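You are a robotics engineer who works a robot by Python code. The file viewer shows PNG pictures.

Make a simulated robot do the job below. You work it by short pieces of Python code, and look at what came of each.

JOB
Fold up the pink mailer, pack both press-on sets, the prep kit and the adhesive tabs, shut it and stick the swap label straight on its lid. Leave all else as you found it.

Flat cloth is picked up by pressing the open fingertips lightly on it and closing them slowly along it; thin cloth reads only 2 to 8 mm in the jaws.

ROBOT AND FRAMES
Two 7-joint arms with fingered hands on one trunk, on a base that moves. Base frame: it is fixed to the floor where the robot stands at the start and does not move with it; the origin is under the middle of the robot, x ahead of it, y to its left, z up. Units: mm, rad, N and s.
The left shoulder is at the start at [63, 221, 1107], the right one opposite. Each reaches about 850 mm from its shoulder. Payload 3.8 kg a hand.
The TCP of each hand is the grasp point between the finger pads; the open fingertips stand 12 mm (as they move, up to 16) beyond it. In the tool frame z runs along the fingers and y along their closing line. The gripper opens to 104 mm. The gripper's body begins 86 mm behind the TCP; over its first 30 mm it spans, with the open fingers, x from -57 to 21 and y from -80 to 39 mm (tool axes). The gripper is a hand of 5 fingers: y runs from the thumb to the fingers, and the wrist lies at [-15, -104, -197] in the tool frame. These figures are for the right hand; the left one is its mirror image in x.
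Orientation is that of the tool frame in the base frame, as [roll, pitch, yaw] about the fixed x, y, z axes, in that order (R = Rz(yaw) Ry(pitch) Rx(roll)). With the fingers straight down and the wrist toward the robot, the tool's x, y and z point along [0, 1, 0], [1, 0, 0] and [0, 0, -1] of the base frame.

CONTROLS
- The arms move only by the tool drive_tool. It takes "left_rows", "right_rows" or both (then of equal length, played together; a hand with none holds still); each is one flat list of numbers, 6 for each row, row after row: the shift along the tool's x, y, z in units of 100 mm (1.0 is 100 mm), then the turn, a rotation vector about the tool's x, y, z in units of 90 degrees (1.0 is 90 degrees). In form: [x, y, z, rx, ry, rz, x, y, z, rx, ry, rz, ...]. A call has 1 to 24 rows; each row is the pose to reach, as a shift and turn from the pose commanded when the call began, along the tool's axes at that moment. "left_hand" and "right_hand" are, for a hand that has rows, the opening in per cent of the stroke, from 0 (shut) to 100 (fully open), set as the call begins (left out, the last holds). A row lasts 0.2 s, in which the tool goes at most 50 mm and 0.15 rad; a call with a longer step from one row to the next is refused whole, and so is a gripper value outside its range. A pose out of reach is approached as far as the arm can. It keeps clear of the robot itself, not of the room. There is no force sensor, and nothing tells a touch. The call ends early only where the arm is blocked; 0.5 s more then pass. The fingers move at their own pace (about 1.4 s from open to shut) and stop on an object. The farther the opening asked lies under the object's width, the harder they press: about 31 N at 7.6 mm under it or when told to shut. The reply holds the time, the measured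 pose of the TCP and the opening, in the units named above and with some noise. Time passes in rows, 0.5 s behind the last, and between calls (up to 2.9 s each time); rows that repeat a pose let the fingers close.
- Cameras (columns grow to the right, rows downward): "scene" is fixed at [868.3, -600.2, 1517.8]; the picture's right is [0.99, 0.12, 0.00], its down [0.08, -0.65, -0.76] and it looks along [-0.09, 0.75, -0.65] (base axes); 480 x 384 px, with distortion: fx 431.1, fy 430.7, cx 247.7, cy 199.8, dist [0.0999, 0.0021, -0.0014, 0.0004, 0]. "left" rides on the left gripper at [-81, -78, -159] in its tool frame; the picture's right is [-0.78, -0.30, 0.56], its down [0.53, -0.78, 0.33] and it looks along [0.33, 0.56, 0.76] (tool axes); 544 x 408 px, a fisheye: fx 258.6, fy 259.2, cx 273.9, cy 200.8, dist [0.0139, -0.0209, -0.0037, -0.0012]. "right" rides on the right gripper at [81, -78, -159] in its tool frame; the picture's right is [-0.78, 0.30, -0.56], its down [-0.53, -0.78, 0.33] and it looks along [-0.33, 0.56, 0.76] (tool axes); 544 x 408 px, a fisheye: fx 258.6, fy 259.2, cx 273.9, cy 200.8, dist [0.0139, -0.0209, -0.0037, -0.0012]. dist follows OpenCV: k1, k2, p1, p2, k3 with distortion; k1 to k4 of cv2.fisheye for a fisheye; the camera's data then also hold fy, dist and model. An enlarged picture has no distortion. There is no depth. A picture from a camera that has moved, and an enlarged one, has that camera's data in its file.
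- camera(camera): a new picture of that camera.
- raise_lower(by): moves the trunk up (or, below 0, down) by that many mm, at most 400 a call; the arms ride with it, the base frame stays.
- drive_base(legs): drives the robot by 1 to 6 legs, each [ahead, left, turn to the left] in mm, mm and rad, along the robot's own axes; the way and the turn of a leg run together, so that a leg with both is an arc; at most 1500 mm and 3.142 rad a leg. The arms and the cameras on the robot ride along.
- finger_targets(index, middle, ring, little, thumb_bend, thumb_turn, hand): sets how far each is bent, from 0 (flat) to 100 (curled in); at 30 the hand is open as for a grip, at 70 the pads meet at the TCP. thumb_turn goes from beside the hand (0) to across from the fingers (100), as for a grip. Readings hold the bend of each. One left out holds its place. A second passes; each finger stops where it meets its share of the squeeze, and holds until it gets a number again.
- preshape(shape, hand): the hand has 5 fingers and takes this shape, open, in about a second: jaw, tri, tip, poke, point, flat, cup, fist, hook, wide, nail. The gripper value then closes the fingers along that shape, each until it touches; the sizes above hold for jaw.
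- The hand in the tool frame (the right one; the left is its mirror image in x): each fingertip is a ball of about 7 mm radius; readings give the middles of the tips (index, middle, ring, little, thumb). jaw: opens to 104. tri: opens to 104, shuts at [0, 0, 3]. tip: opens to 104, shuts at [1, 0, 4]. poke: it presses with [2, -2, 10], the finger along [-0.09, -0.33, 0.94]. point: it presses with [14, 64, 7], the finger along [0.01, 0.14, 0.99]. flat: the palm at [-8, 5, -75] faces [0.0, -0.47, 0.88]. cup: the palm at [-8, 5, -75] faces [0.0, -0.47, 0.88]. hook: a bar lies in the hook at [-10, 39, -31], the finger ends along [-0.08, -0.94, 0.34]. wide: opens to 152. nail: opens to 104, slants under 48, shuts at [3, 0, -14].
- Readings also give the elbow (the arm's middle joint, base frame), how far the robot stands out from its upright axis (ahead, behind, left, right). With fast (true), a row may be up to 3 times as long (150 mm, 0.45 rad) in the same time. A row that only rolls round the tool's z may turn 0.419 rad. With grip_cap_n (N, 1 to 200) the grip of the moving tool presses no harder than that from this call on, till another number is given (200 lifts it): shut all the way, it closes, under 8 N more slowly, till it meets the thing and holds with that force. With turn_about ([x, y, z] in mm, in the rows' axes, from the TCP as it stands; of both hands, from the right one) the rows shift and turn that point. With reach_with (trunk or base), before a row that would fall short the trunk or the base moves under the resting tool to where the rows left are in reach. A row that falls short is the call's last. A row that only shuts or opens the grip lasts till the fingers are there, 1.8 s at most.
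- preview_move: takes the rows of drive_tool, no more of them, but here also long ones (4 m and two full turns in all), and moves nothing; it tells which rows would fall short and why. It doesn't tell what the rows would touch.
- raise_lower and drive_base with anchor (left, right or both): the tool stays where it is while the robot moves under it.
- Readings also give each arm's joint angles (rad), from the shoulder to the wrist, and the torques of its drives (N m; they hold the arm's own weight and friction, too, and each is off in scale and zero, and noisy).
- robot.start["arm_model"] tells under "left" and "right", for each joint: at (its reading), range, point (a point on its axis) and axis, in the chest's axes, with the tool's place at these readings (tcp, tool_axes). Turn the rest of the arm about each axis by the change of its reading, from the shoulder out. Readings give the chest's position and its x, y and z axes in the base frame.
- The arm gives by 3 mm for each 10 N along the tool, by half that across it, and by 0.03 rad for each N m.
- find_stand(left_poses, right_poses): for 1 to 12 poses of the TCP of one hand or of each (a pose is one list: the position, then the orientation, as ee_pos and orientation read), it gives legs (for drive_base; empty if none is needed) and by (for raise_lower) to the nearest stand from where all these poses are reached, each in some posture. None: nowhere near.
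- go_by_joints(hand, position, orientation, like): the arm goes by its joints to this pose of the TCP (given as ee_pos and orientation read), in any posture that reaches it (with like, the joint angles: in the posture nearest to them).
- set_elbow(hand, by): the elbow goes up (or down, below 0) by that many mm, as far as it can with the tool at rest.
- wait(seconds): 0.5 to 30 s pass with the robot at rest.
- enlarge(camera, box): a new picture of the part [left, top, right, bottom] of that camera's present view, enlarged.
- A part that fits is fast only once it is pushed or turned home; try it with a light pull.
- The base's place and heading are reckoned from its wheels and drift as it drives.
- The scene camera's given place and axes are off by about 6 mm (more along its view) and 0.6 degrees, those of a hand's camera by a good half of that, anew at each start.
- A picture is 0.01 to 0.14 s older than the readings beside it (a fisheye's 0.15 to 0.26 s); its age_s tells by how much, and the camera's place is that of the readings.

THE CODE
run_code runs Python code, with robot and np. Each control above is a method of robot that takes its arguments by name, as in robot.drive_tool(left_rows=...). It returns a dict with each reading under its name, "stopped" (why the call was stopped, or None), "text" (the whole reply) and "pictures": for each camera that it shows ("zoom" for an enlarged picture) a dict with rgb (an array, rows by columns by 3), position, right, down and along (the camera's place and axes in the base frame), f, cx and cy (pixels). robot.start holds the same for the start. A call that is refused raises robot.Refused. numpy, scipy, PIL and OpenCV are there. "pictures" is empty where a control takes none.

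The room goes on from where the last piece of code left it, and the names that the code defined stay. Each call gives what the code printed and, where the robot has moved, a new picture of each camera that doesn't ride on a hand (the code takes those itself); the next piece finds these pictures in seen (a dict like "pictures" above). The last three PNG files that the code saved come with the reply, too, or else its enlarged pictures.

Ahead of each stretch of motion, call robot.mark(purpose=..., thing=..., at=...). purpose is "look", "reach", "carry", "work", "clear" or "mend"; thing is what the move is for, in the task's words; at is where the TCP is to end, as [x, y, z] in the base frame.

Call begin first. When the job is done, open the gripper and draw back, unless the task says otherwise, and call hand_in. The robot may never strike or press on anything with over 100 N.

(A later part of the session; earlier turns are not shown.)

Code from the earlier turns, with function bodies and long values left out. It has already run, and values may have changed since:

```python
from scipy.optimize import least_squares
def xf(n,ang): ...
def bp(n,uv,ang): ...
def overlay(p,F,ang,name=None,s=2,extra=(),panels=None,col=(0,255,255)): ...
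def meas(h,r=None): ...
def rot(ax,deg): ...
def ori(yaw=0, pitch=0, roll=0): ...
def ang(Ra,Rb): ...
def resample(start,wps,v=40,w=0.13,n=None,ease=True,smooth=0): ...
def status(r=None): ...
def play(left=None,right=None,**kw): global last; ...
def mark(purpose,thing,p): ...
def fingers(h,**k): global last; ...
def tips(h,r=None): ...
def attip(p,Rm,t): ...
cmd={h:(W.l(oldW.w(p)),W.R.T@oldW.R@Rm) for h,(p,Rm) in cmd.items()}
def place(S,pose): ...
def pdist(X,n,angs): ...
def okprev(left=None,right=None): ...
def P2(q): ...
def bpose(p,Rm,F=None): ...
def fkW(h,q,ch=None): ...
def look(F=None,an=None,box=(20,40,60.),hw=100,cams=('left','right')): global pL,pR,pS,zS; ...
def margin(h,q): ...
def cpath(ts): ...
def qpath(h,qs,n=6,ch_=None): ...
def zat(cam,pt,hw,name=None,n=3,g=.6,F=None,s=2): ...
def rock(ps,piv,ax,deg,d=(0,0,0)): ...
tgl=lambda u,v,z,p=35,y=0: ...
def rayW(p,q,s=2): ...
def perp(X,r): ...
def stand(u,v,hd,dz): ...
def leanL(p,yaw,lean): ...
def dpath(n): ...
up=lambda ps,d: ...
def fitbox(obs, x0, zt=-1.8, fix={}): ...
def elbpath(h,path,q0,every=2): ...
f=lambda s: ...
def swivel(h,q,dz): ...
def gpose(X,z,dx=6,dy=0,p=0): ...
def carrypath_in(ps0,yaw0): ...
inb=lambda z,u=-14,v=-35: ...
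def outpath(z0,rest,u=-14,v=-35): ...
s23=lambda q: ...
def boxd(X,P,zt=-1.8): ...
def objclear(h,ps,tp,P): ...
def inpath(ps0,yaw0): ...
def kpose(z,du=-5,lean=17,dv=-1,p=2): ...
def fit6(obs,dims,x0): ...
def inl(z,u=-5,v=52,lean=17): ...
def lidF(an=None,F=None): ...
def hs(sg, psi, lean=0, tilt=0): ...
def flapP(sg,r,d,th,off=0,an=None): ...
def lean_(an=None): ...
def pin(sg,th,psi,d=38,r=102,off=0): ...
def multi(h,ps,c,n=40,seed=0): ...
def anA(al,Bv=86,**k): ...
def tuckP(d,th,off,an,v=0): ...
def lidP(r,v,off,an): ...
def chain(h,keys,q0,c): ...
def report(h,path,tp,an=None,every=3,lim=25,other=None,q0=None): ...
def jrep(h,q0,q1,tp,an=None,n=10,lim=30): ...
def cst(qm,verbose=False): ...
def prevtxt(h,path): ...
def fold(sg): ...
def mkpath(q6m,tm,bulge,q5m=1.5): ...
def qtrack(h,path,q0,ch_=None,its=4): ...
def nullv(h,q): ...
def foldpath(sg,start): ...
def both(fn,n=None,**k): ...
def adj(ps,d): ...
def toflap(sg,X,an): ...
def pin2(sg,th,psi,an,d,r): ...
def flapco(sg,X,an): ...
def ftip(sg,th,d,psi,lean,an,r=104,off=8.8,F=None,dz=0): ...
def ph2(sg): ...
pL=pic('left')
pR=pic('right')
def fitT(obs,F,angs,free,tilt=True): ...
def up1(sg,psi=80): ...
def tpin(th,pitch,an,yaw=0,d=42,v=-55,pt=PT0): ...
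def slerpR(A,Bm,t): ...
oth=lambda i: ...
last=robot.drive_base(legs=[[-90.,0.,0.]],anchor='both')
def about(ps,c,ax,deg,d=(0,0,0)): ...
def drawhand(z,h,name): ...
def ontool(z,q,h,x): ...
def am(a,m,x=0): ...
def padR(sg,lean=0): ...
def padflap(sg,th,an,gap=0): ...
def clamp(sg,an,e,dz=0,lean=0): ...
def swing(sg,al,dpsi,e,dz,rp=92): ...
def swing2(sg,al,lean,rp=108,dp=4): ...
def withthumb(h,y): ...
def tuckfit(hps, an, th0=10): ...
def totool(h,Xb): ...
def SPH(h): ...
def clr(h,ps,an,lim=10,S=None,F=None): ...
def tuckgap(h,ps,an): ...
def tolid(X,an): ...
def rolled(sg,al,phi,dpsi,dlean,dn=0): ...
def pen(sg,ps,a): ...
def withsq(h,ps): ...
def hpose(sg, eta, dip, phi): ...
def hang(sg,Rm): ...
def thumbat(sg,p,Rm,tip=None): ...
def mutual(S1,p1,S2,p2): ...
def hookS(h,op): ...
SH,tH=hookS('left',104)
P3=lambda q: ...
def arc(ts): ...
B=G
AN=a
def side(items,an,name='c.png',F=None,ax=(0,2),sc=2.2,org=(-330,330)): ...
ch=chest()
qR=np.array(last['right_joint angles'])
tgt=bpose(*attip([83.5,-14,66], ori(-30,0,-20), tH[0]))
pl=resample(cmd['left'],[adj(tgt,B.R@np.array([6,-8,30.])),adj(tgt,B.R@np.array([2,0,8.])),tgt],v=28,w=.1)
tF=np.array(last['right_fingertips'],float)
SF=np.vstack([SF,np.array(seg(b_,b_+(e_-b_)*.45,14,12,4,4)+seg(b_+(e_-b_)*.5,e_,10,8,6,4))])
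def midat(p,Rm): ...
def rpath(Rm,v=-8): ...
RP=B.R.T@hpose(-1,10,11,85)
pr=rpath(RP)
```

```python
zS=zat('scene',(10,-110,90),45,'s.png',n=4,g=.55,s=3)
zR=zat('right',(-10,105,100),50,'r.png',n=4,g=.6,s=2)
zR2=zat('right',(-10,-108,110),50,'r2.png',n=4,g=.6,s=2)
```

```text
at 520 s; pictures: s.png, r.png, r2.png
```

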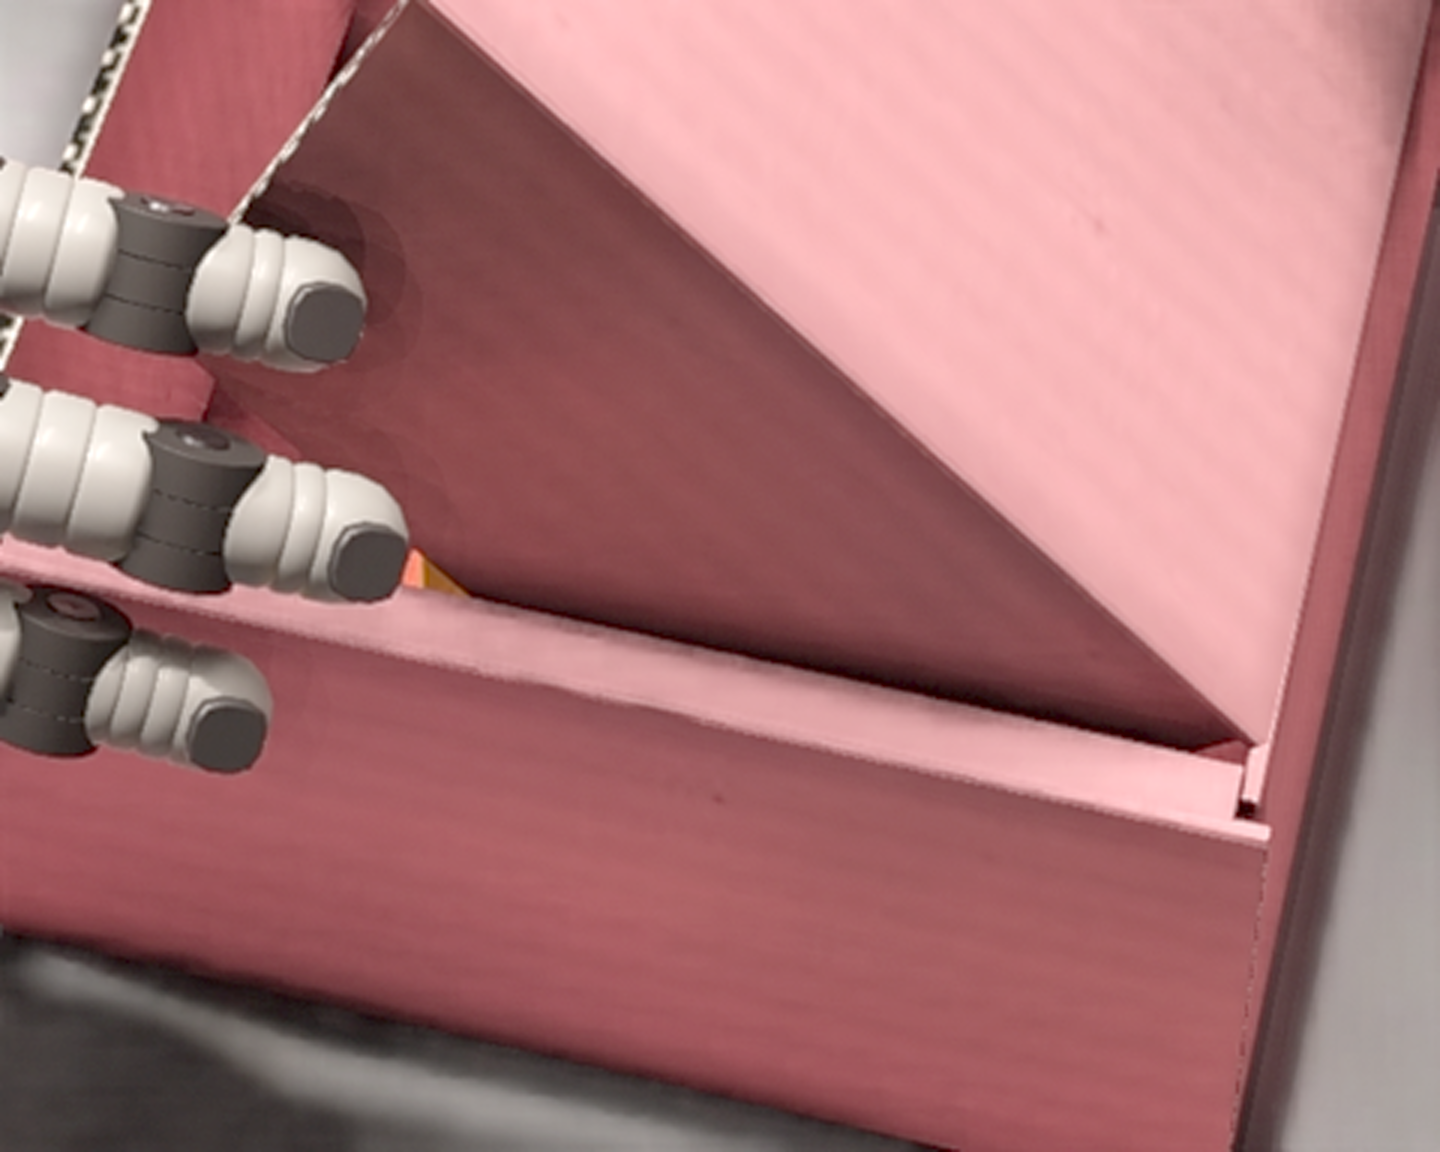

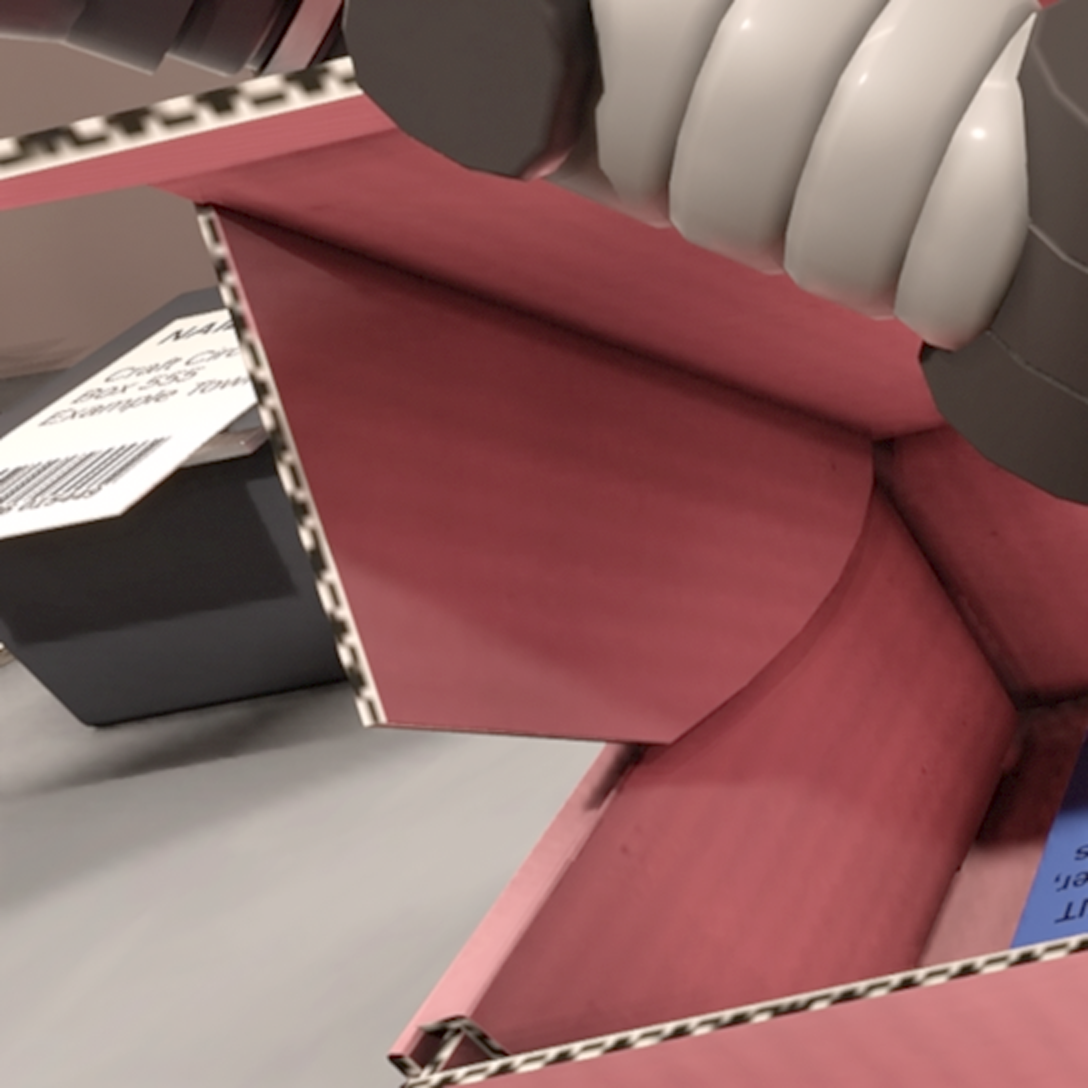

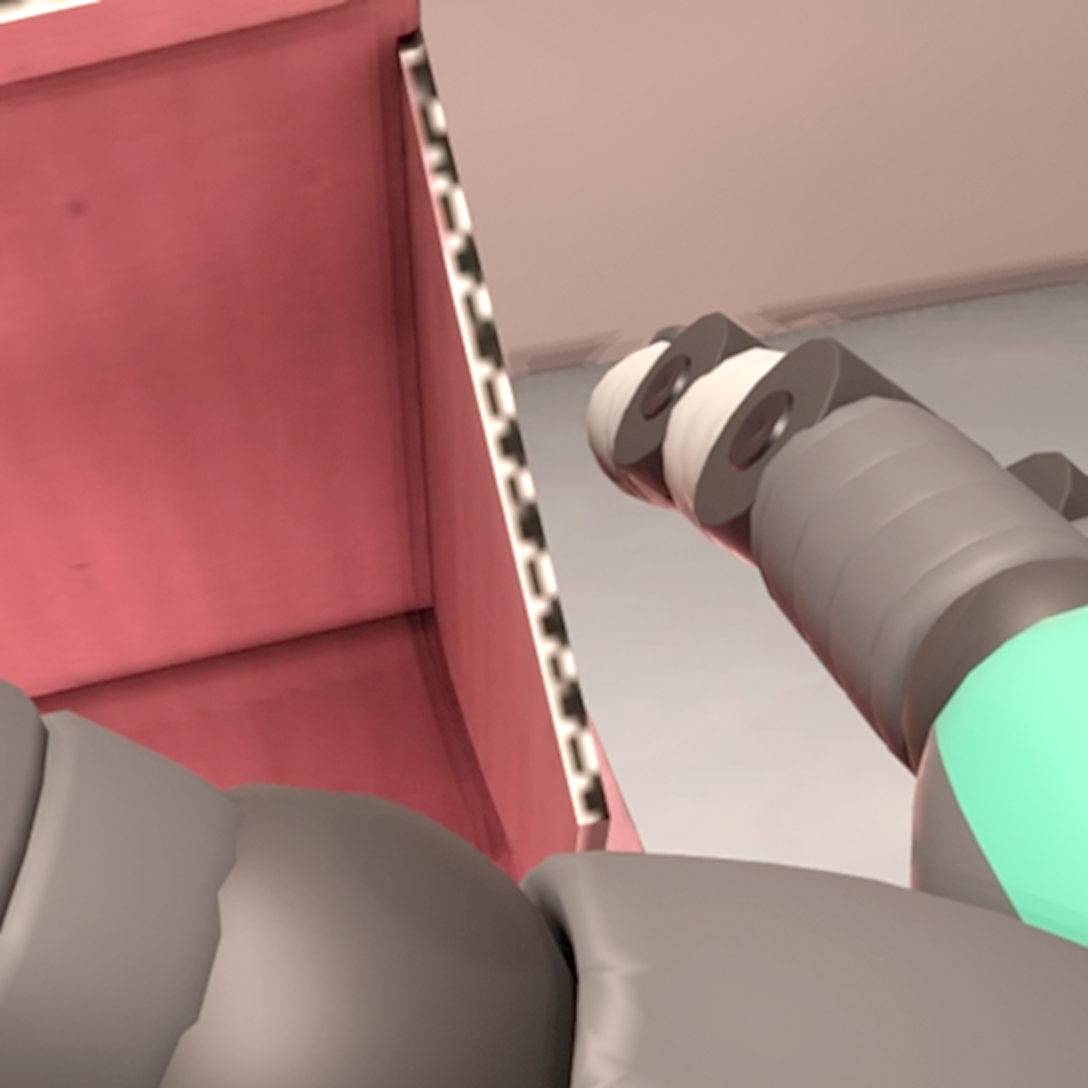

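```python
look(box=(10,0,100.),hw=100)
obs=[(zS,'lid',(292.3,-108,-1.8),P2((310,425))),(zS,'lid',(292.3,108,-1.8),P2((447,57))),(zS,'lid',(148.3,-108,-1.8),P2((574,667))),(zS,'oR',(75.5,-192.4,-1.8),P2((580,692))),(zS,'T',(340,-102.7,-1.8),P2((178,360))),(zS,'T',(340,102.7,-1.8),P2((345,21))),(zS,'T',(358.6,-84,-1.8),P2((160,297))),(zS,'T',(358.6,84,-1.8),P2((284,33))),
(pR,'F',(-147.5,115.7,-1.8),P2((212,535))),(pR,'F',(-74.5,115.7,-1.8),P2((279,602))),(pR,'F',(-147.5,0,-.9),P2((397,510))),(zR,'dL',(262.9,171.1,-.9),P2((372,722))),(zR,'dL',(211.1,171.4,0),P2((672,743))),(zR2,'dR',(262.9,-171.1,-.9),P2((593,820))),(zR2,'lid',(148.3,-108,0),P2((430,608))),
(pL,'lid',(292.3,-108,-1.8),P2((939,122)))]
G,a=fitT(obs,B,AN,['B','lid','T','F','dL','dR'],tilt=False)
B=G;AN=a
print('alpha',180-AN['B']-AN['lid'],clr('left',meas('left'),AN,12,SH),B.l(tips('left')).round().tolist())
overlay(zS,B,AN,'s.png',2);overlay(pR,B,AN,'r.png',2)
import os;os.remove('l.png')
```

```text
pose [98.9 21.1] 6.4 tilt -0.0 dS [ 0.4 -2.5  1. ] {'B': 94.0, 'lid': 41.4, 'T': 26.3, 'F': 84.0, 'dL': 90.6, 'dR': 90.1} res [0.7 0.7 1.9 1.5 2.7 2.8 3.  2.3 3.  1.4 2.6 1.  1.8 1.  4.4 1.9]
alpha 44.59694927745169 T/thu:-2 lid/thu:-2 lid/ind:3 B/ind:3 lid/wri:10 dL/wri:11 B/mid:11 [[83.0, -17.0, 65.0], [92.0, -5.0, 58.0], [100.0, 10.0, 56.0], [111.0, 34.0, 68.0], [-36.0, -18.0, 190.0]]
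at 520 s; pictures: s.png, r.png
```

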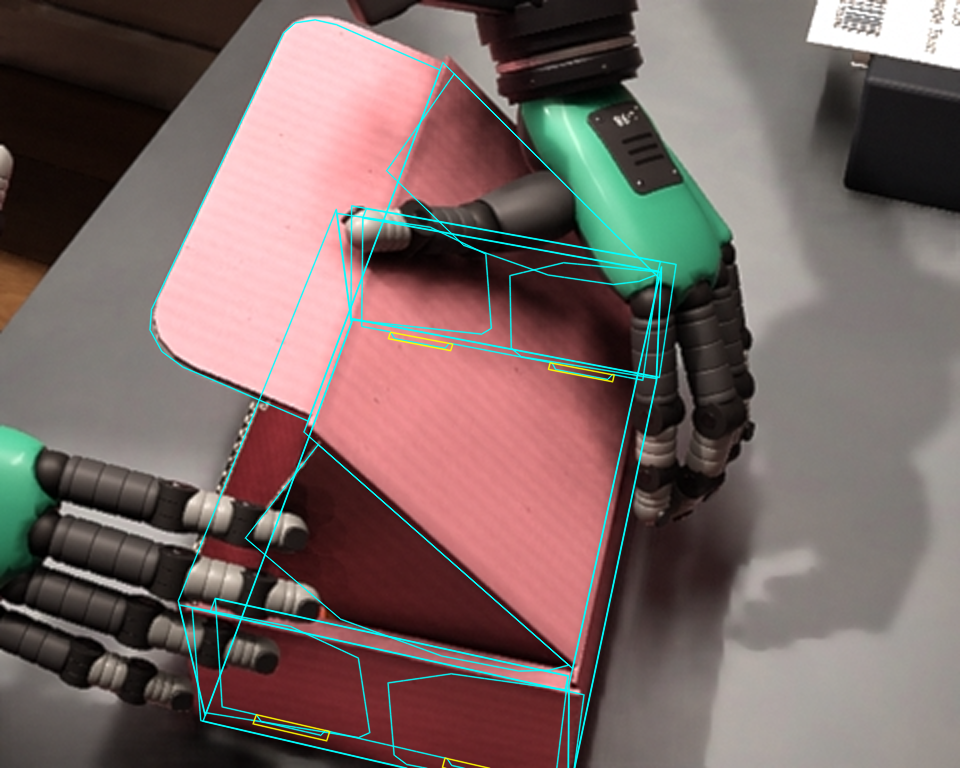

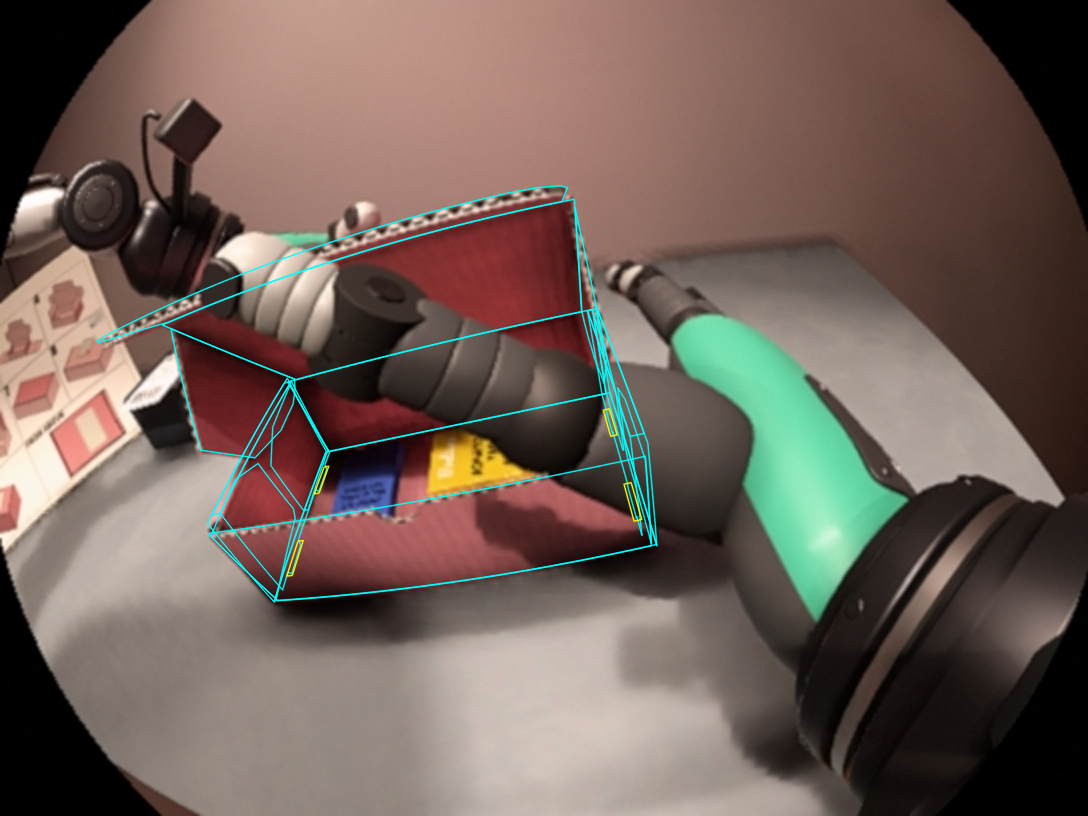

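```python
RL=B.R.T@cmd['left'][1]
def gap(S,ps,an,names,parts):
    S=S[np.isin(S[:,4],parts)];X=B.l(place(S,ps));return min((pdist(X,n,an)-S[:,3]).min() for n in names)
def lpose(al,gth=-2.,gb=1.,rotd=0,v=-17,Bv=None):
    an=anA(al,Bv or AN['B'],T=60);Rm=rot('y',-rotd)@RL
    def f(x):
        ps=bpose(*attip([x[0],v,x[1]],Rm,tH[0]));return [gap(SH,ps,an,['lid'],[4])-gth,gap(SH,ps,an,['B','lid'],[0,1,2,3])-gb]
    x=least_squares(f,[90,66-(44-al-rotd)*2.]).x;return bpose(*attip([x[0],v,x[1]],Rm,tH[0])),x
for al,rd in [(44.6,0),(36,0),(36,4),(36,8),(28,0),(28,8),(28,16),(20,8),(20,14),(20,20),(12,22),(4,30)]:
    ps,x=lpose(al,rotd=rd);print(al,rd,x.round(1),clr('left',ps,anA(al,AN['B'],T=60),14,SH),B.l((np.array([[-108,-42,-88.],[-81,-78,-159.]])@ps[1].T+ps[0])).round().tolist(),qtrack('left',resample(cmd['left'],[ps]),last['left_joint angles'])[-1].round(2))
```

```text
44.6 0 [81.3 66.5] lid/thu:-2 T/thu:-2 B/ind:1 lid/ind:1 lid/wri:8 dL/wri:9 B/mid:10 T/wri:11 [[-38.0, -22.0, 187.0], [-44.0, 39.0, 244.0]] [ 1.47  0.36 -1.95  1.15  1.7  -0.4   0.42]
36 0 [89.  36.4] lid/thu:-2 B/ind:1 lid/ind:1 lid/wri:7 dL/wri:8 T/thu:8 [[-30.0, -22.0, 157.0], [-36.0, 39.0, 214.0]] [ 1.37  0.31 -1.9   1.02  1.77 -0.39  0.27]
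36 4 [86.4 52.8] lid/thu:-2 T/thu:-1 B/ind:1 lid/ind:1 lid/wri:9 dL/wri:10 [[-41.0, -22.0, 165.0], [-51.0, 39.0, 222.0]] [ 1.46  0.34 -2.02  1.14  1.6  -0.29  0.51]
36 8 [82.6 66.6] T/thu:-2 lid/thu:-2 lid/ind:1 B/ind:1 lid/wri:8 dL/wri:10 B/mid:12 T/wri:12 [[-52.0, -22.0, 169.0], [-66.0, 39.0, 225.0]] [ 1.53  0.36 -2.11  1.25  1.23 -0.22  0.92]
28 0 [92.8 17.9] lid/thu:-2 B/ind:1 lid/ind:1 table/rin:3 lid/wri:5 table/mid:5 dL/wri:6 lid/pal:7 B/pal:7 dL/pal:11 table/ind:12 [[-27.0, -22.0, 138.0], [-33.0, 39.0, 196.0]] [ 1.31  0.28 -1.85  0.93  1.81 -0.4   0.17]
28 8 [94.  39.5] lid/thu:-2 B/ind:1 lid/ind:1 lid/wri:7 dL/wri:8 T/thu:8 [[-41.0, -22.0, 142.0], [-55.0, 39.0, 198.0]] [ 1.45  0.31 -2.08  1.11  1.43 -0.19  0.67]
28 16 [83.4 68.5] T/thu:-2 lid/thu:-2 lid/ind:1 B/ind:1 lid/wri:8 dL/wri:10 T/wri:12 B/mid:14 [[-65.0, -22.0, 151.0], [-86.0, 39.0, 205.0]] [ 1.36  0.45 -1.88  1.32  0.63 -0.31  1.2 ]
20 8 [100.3  21.8] lid/thu:-2 B/ind:1 lid/ind:1 lid/wri:5 dL/wri:6 lid/pal:7 B/pal:7 table/rin:10 table/mid:10 dL/pal:11 [[-35.0, -22.0, 124.0], [-49.0, 39.0, 180.0]] [ 1.37  0.28 -2.01  1.01  1.58 -0.2   0.45]
20 14 [100.3  36.4] lid/thu:-2 B/ind:1 lid/ind:1 lid/wri:5 dL/wri:7 T/thu:13 lid/pal:13 [[-45.0, -22.0, 124.0], [-64.0, 39.0, 179.0]] [ 1.36  0.34 -1.97  1.12  0.86 -0.19  1.06]
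20 20 [91.4 58.3] lid/thu:-2 T/thu:-1 B/ind:1 lid/ind:1 lid/wri:9 dL/wri:10 [[-62.0, -22.0, 131.0], [-87.0, 39.0, 183.0]] [ 1.24  0.44 -1.76  1.27  0.45 -0.32  1.21]
12 22 [105.1  41.1] lid/thu:-2 B/ind:1 lid/ind:1 lid/wri:5 dL/wri:7 T/thu:13 lid/pal:13 [[-51.0, -22.0, 108.0], [-78.0, 39.0, 159.0]] [ 1.16  0.39 -1.69  1.15  0.41 -0.26  1.15]
4 30 [109.2  46.4] lid/thu:-2 B/ind:1 lid/ind:1 lid/wri:5 dL/wri:7 sL/wri:12 iL/wri:13 T/thu:13 lid/pal:13 [[-54.0, -22.0, 91.0], [-88.0, 39.0, 138.0]] [ 0.99  0.4  -1.47  1.16  0.03 -0.27  1.23]
at 520 s; pictures: none, as the robot has not moved
```

```python
l36,x=lpose(36,gth=-4,gb=1,rotd=3);l40,_=lpose(40,gth=-3,gb=1,rotd=1.5);print(x)
A36=anA(36,AN['B'],T=26)
RP=B.R.T@hpose(-1,10,11,89);VP=-20
def rpath(Rm,v):
    a0=midat(tuckP(56,26,19,A36,v),Rm)
    t0=B.l((cmd['right'][0]+cmd['right'][1]@tF[1])[None])[0];R0=B.R.T@cmd['right'][1]
    w1=midat(t0+[-25,-8,32],slerpR(R0,Rm,.3));w2=midat([-80,-142,188],slerpR(R0,Rm,.65));w3=midat([-97,-80,196],slerpR(R0,Rm,.95))
    return resample(cmd['right'],[w1,w2,w3,a0],v=32,w=.12,smooth=1)
pr=rpath(RP,VP);pl=resample(cmd['left'],[l40,l36],n=4)
for i,p in enumerate(pr): print(B.l((p[0]+p[1]@tF[1])[None])[0].round(),clr('right',p,A36,16,SF),'|',clr('right',p,AN,8,SF) if i<6 else '',round(mutual(SF,p,SH,l36)))
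print(qtrack('right',pr,last['right_joint angles'])[-1].round(2),okprev(pl,pr))
```

```text
[87.90571471 45.62920304]
[ -35. -141.  126.] dR/ind:12 lid/ind:14 |  92
[ -44. -143.  139.] lid/ind:14 dR/ind:15 |  93
[ -55. -145.  154.]  |  95
[ -65. -144.  168.]  |  99
[ -75. -139.  181.]  |  100
[ -84. -124.  190.]  | T/ind:3 93
[-91. -99. 194.]  |  81
[-96. -69. 194.] T/rin:13 |  68
[-98. -42. 191.] T/rin:10 T/mid:15 T/lit:15 |  56
[-98. -20. 187.] T/rin:8 T/mid:11 T/lit:12 T/ind:14 |  48
[ 0.77  1.02 -1.58  2.4   2.69  1.15 -1.57] True
at 520 s; pictures: scene
```

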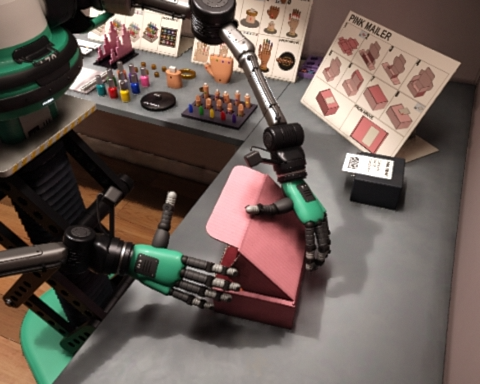

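```python
mark('reach','pink mailer tuck flap',pr[-1][0])
ok=play(pl,pr);status()
print(last['left_bend'],last['right_bend'],B.l(tips('left')).round().tolist(),B.l(tips('right')).round().tolist())
look(an=A36,box=(-10,0,100.),hw=100)
```

```text
left pos [135.7  43.1  45.1] err [-1.7 -0.7  1.2] roterr [-0.2  0.2 -0.3] open 160.7 q [ 1.42  0.34 -1.97  1.11  1.64 -0.32  0.43]
right pos [-80.  -22.2 117. ] err [-0.5 -0.2 -1.5] roterr [-0.1  0.   0. ] open 164.0 q [ 0.78  1.02 -1.59  2.4   2.68  1.15 -1.57]
t 522.5 stopped None
[31.0, 30.0, 30.0, 30.0, 0.0, 3.0] [0.0, 0.0, 0.0, 0.0, 15.0, 0.0] [[86.0, -17.0, 47.0], [95.0, -5.0, 40.0], [103.0, 10.0, 38.0], [114.0, 33.0, 51.0], [-37.0, -18.0, 172.0]] [[-114.0, -0.0, 185.0], [-99.0, -20.0, 186.0], [-104.0, -44.0, 184.0], [-125.0, -71.0, 186.0], [-278.0, 68.0, 175.0]]
at 522 s; pictures: scene, s.png, l.png, r.png
```

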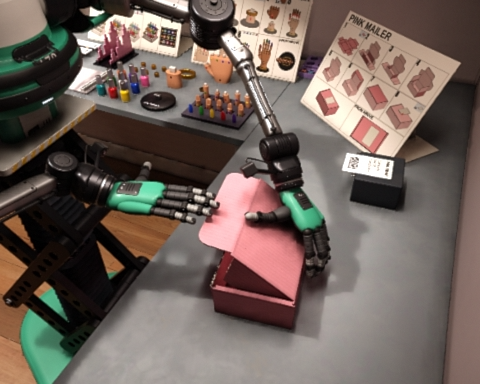

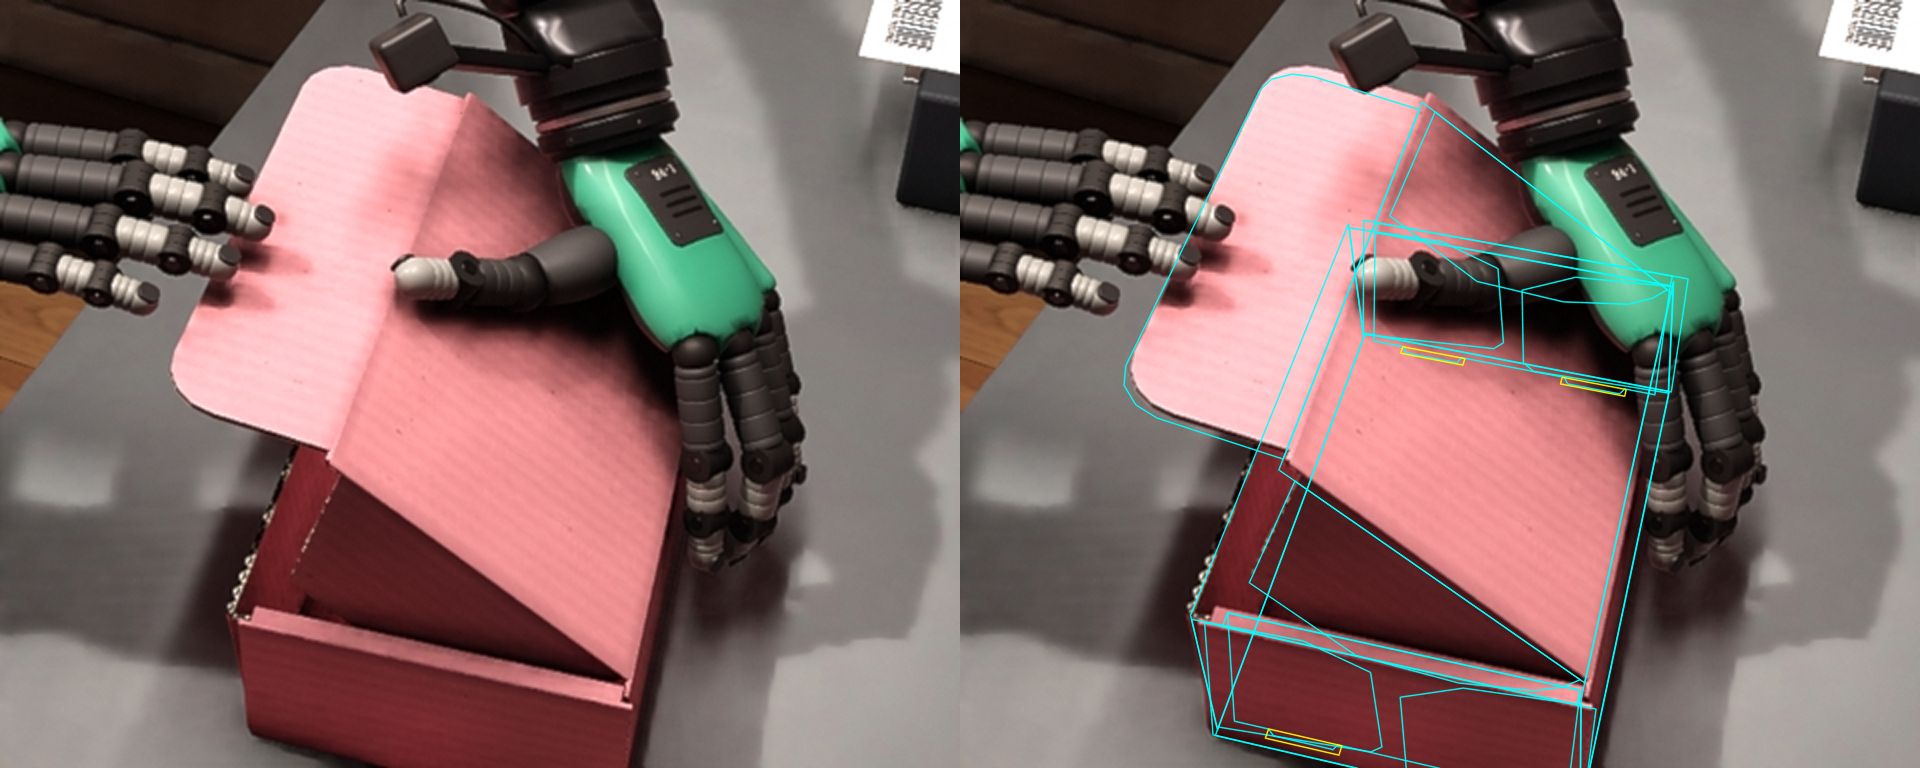

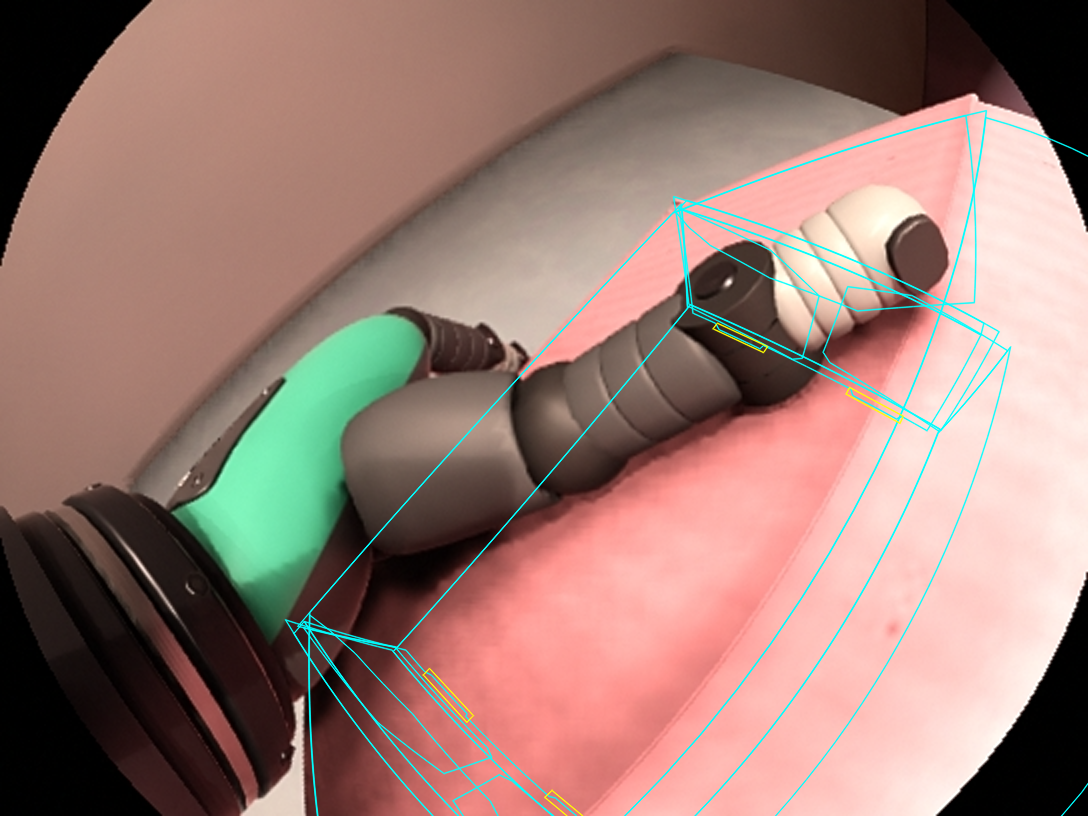

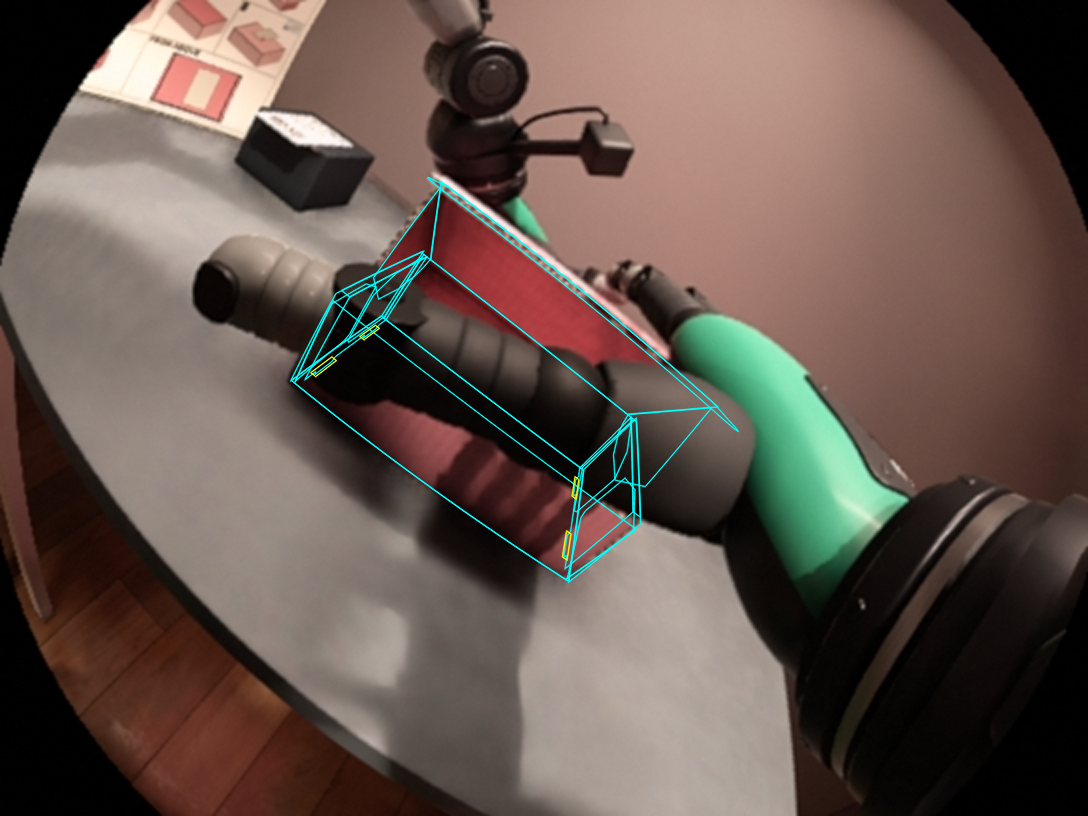

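```python
def pushP(al,T,d,du=0,dz=0,off=8.): return tuckP(d,T,off,anA(al,AN['B']),VP)+[du,0,dz]
w=[pushP(37,26,57,0,0,10),pushP(35.5,36,56,1,-2),pushP(35,50,53,4,-4),pushP(34.5,62,50,6,-4),pushP(34,73,47.5,7,-3)]
print(np.round(w))
pr=resample(cmd['right'],[midat(p,RP) for p in w],v=9,smooth=1)
print(len(pr))
mark('work','pink mailer tuck flap',pr[-1][0])
if okprev(right=pr): play(right=pr)
status()
print(last['left_bend'],last['right_bend'],B.l(tips('left')).round().tolist(),B.l(tips('right')).round().tolist())
look(an=anA(34,AN['B'],T=73),box=(-10,0,100.),hw=100)
```

```text
[[ -99.  -20.  182.]
 [-102.  -20.  163.]
 [ -97.  -20.  147.]
 [ -91.  -20.  136.]
 [ -84.  -20.  128.]]
9
left pos [137.2  44.1  45.8] err [-0.3  0.2  1.9] roterr [-0.2 -0.   0.1] open 157.8 q [ 1.42  0.34 -1.96  1.1   1.65 -0.32  0.43]
right pos [-66.9 -20.1  61.5] err [-1.4  0.3  2.2] roterr [ 0.2 -0.9  0.1] open 164.2 q [ 0.7   0.95 -1.62  2.2   2.53  1.07 -1.46]
t 524.8 stopped None
[33.0, 30.0, 30.0, 30.0, 0.0, 9.0] [0.0, 0.0, 0.0, 0.0, 13.0, 0.0] [[84.0, -15.0, 47.0], [97.0, -4.0, 41.0], [105.0, 11.0, 39.0], [115.0, 35.0, 52.0], [-41.0, -15.0, 165.0]] [[-102.0, 0.0, 131.0], [-85.0, -19.0, 133.0], [-91.0, -44.0, 132.0], [-113.0, -70.0, 131.0], [-266.0, 68.0, 118.0]]
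at 525 s; pictures: scene, s.png, l.png, r.png
```

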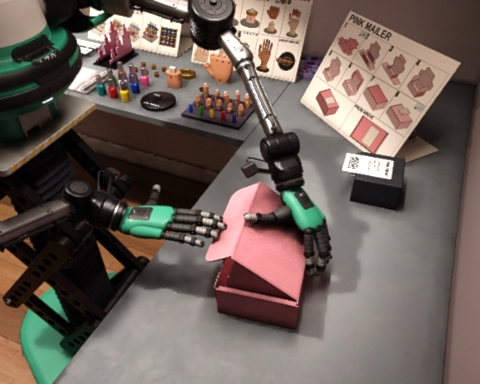

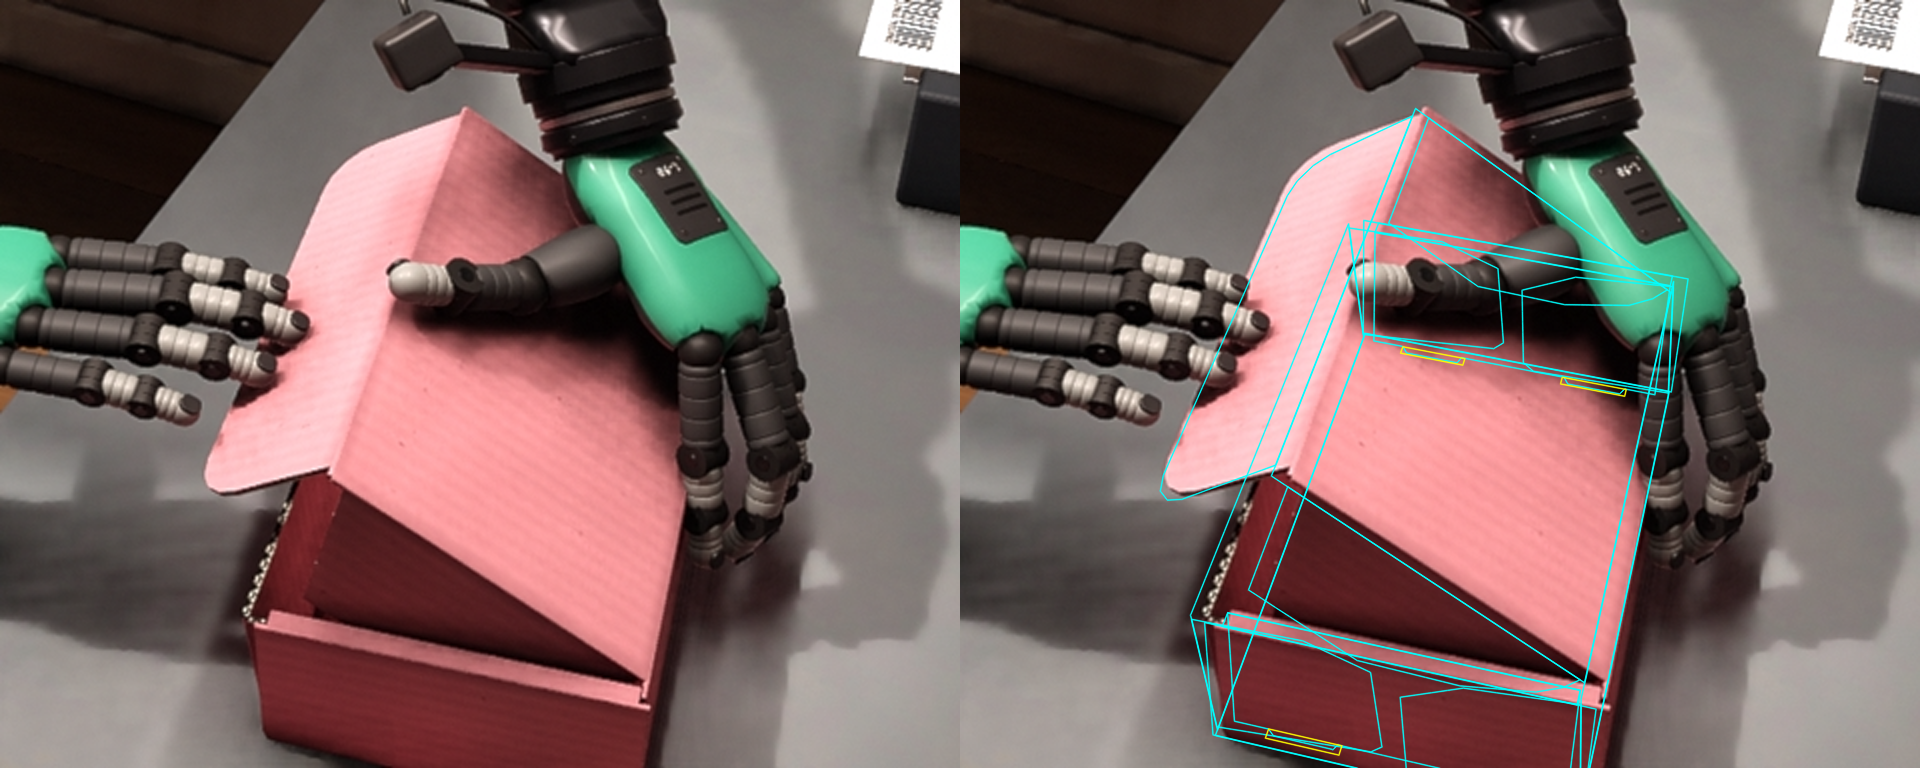

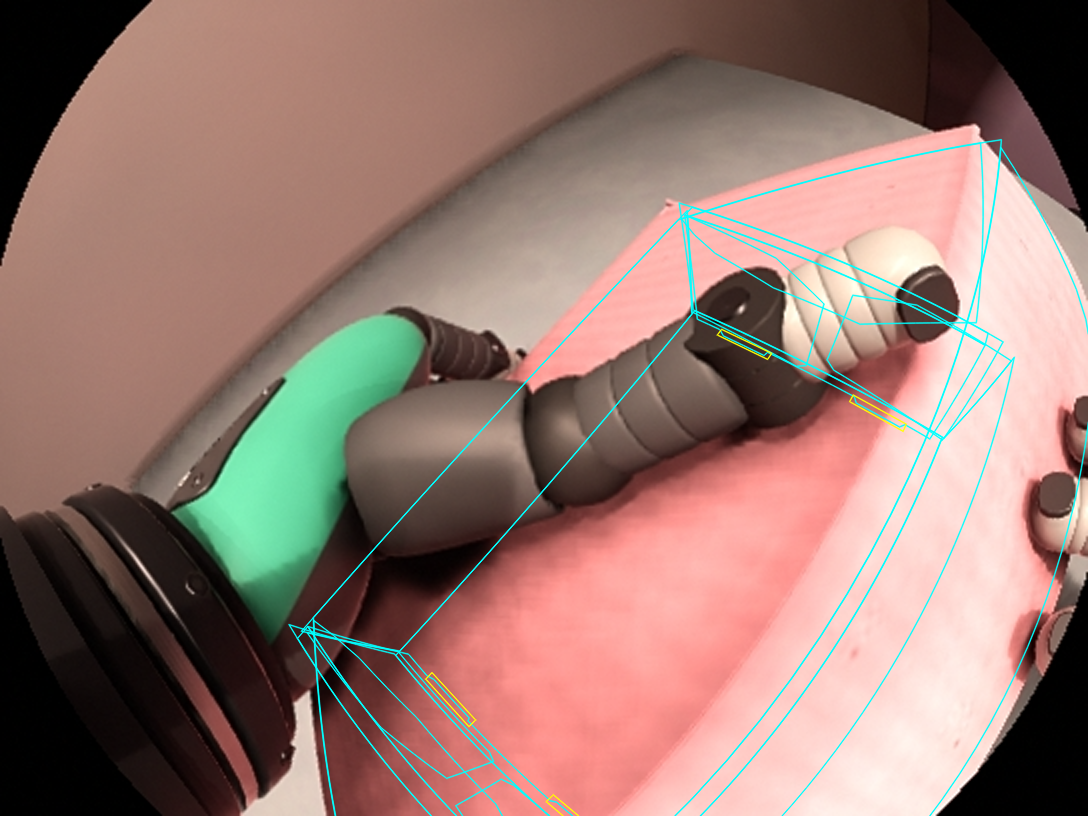

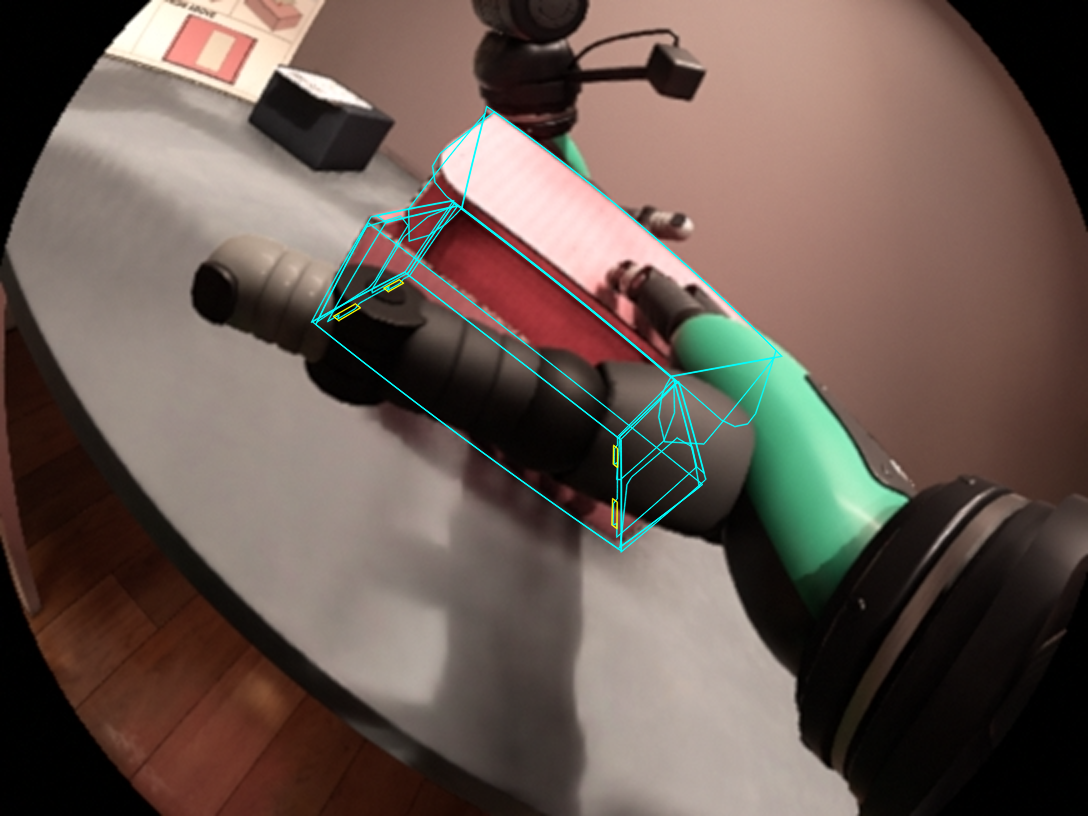

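```python
obs=[(zS,'lid',(292.3,-108,-1.8),P2((333,472))),(zS,'lid',(292.3,108,-1.8),P2((466,108))),(zS,'lid',(148.3,-108,-1.8),P2((645,683))),(zS,'oR',(75.5,-192.4,-1.8),P2((651,708))),(zS,'oR',(-75.5,-192.4,-1.8),P2((254,623))),(zS,'oR',(-75.5,-118.5,-1.8),P2((263,735))),(zS,'F',(-147.5,-115.7,-1.8),P2((244,621))),(zS,'T',(340,-102.7,-1.8),P2((236,489))),(zS,'T',(358.6,-84,-1.8),P2((205,464))),(zS,'T',(358.6,84,-1.8),P2((333,175))),
(pR,'lid',(292.3,108,-1.8),P2((490,108))),(pR,'F',(-147.5,115.7,-1.8),P2((372,222))),(pR,'T',(358.6,84,-1.8),P2((452,187))),
(pL,'lid',(292.3,-108,-1.8),P2((975,125))),(pL,'oR',(75.5,-192.4,-1.8),P2((667,203)))]
G,a=fitT(obs,B,anA(34,AN['B'],T=73),['B','lid','T','F'],tilt=True)
B=G;AN=a
print('alpha',180-AN['B']-AN['lid'],clr('left',meas('left'),AN,12,SH),'|',clr('right',meas('right'),AN,12,SF))
Rm_,t_=xf('T',AN);print('tips in tuck',((B.l(tips('right'))-t_)@Rm_-[292.3,0,0]).round(1).tolist(), B.l(tips('right')).round(1).tolist())
print('F top inner',bp('F',(-147.5,0,0),AN).round(1),'hinge',lidF(AN)[0].round(1),'cmd tip',B.l((cmd['right'][0]+cmd['right'][1]@tF[1])[None]).round(1))
for al,T in [(33,90),(31,105),(28,106),(26,106),(24,106),(22,105),(20,104),(18,102)]:
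    an=anA(al,AN['B'],T=T);print(al,T,'tip',bp('T',(358.6,0,-1.8),an).round(1)[[0,2]],'ball d45',tuckP(45,T,8,an).round(1)[[0,2]],'d40',tuckP(40,T,8,an).round(1)[[0,2]])
```

```text
pose [102.5  22.3] 6.9 tilt -0.7 dS [ 0.7 -0.9 -1.2] {'B': 92.9, 'lid': 53.4, 'T': 67.9, 'F': 85.9} res [0.8 2.  1.3 1.3 1.2 0.7 3.  2.1 1.3 3.9 1.1 0.4 1.2 0.5 0.9]
alpha 33.702936734452095 lid/ind:-3 B/ind:-3 lid/thu:-0 T/thu:1 lid/wri:9 B/mid:11 dL/wri:11 | T/mid:-3 T/rin:-2 T/ind:8 T/lit:11
tips in tuck [[59.4, 0.6, -13.2], [45.0, -19.1, -5.8], [50.1, -43.9, -8.3], [69.7, -69.8, -20.0], [201.6, 69.6, -94.4]] [[-105.5, 0.6, 131.1], [-89.4, -19.1, 133.0], [-95.1, -43.9, 132.3], [-117.8, -69.8, 130.9], [-268.8, 69.6, 118.3]]
F top inner [-79.7   0.   72.8] hinge [71.3  0.  74.5] cmd tip [[-88.4 -20.  128.2]]
33 90 tip [-87.6  97.5] ball d45 [-80.7 119.5] d40 [-78.  123.7]
31 105 tip [-72.6  84.6] ball d45 [-72.3 107.6] d40 [-70.9 112.4]
28 106 tip [-71.9  76.8] ball d45 [-73.1  99.8] d40 [-72.1 104.6]
26 106 tip [-71.9  71.9] ball d45 [-73.9  94.7] d40 [-73.1  99.6]
24 106 tip [-71.8  66.9] ball d45 [-74.6  89.7] d40 [-73.9  94.6]
22 105 tip [-72.6  62.1] ball d45 [-75.8  84.8] d40 [-75.2  89.8]
20 104 tip [-73.2  57.2] ball d45 [-76.9  79.9] d40 [-76.3  84.9]
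18 102 tip [-74.9  52.5] ball d45 [-78.5  75.1] d40 [-78.   80.1]
at 525 s; pictures: none, as the robot has not moved
```

```python
RP=B.R.T@cmd['right'][1];RL0=RL;RL=rot('y',3)@(B.R.T@cmd['left'][1])
cl=B.l((cmd['left'][0]+cmd['left'][1]@tH[0])[None])[0];print(cl, gap(SH,cmd['left'],AN,['B','lid'],[0,1,2,3]), gap(SH,cmd['left'],AN,['lid'],[4]))
gb0=gap(SH,cmd['left'],AN,['B','lid'],[0,1,2,3])
l31,x=lpose(30.5,gth=-1,gb=gb0,rotd=5,v=cl[1]);print(x)
w=[pushP(33.2,80,44,1,-4),pushP(32.5,92,42.5,1,-3),pushP(31,103,42,1,-2),pushP(29.5,107,42,1,-2)]
print(np.round(w))
pr=resample(cmd['right'],[midat(p,RP) for p in w],v=7,smooth=1)
pl=[cmd['left']]*(len(pr)-3)+resample(cmd['left'],[l31],n=3)
print(len(pr))
mark('work','pink mailer tuck flap',pr[-1][0])
if okprev(pl,pr): play(pl,pr)
status()
print(last['left_bend'],last['right_bend'],B.l(tips('left')).round().tolist(),B.l(tips('right')).round().tolist())
look(an=anA(29.5,AN['B'],T=106),box=(-10,0,80.),hw=90)
```

```text
[ 83.95724681 -18.6745596   45.62920304] -4.0924814208276565 -1.595387956474168
[85.34476105 43.12296266]
[[-84. -20. 123.]
 [-78. -20. 116.]
 [-72. -20. 109.]
 [-70. -20. 104.]]
5
left pos [138.7  44.7  42.2] err [-0.2  0.7  2.4] roterr [-0.2  0.4 -0. ] open 163.6 q [ 1.43  0.34 -2.    1.12  1.58 -0.28  0.49]
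right pos [-48.1 -19.   36.7] err [-0.8 -0.7  1.5] roterr [ 0.3 -0.9  0.2] open 164.4 q [ 0.72  0.89 -1.63  2.09  2.52  1.02 -1.4 ]
t 526.3 stopped None
[27.0, 30.0, 30.0, 30.0, 0.0, 6.0] [0.0, 0.0, 0.0, 0.0, 13.0, 0.0] [[90.0, -18.0, 48.0], [95.0, -6.0, 39.0], [103.0, 10.0, 37.0], [113.0, 33.0, 50.0], [-45.0, -14.0, 165.0]] [[-87.0, -0.0, 106.0], [-72.0, -22.0, 110.0], [-78.0, -44.0, 106.0], [-99.0, -71.0, 106.0], [-250.0, 70.0, 93.0]]
at 526 s; pictures: scene, s.png, l.png, r.png
```

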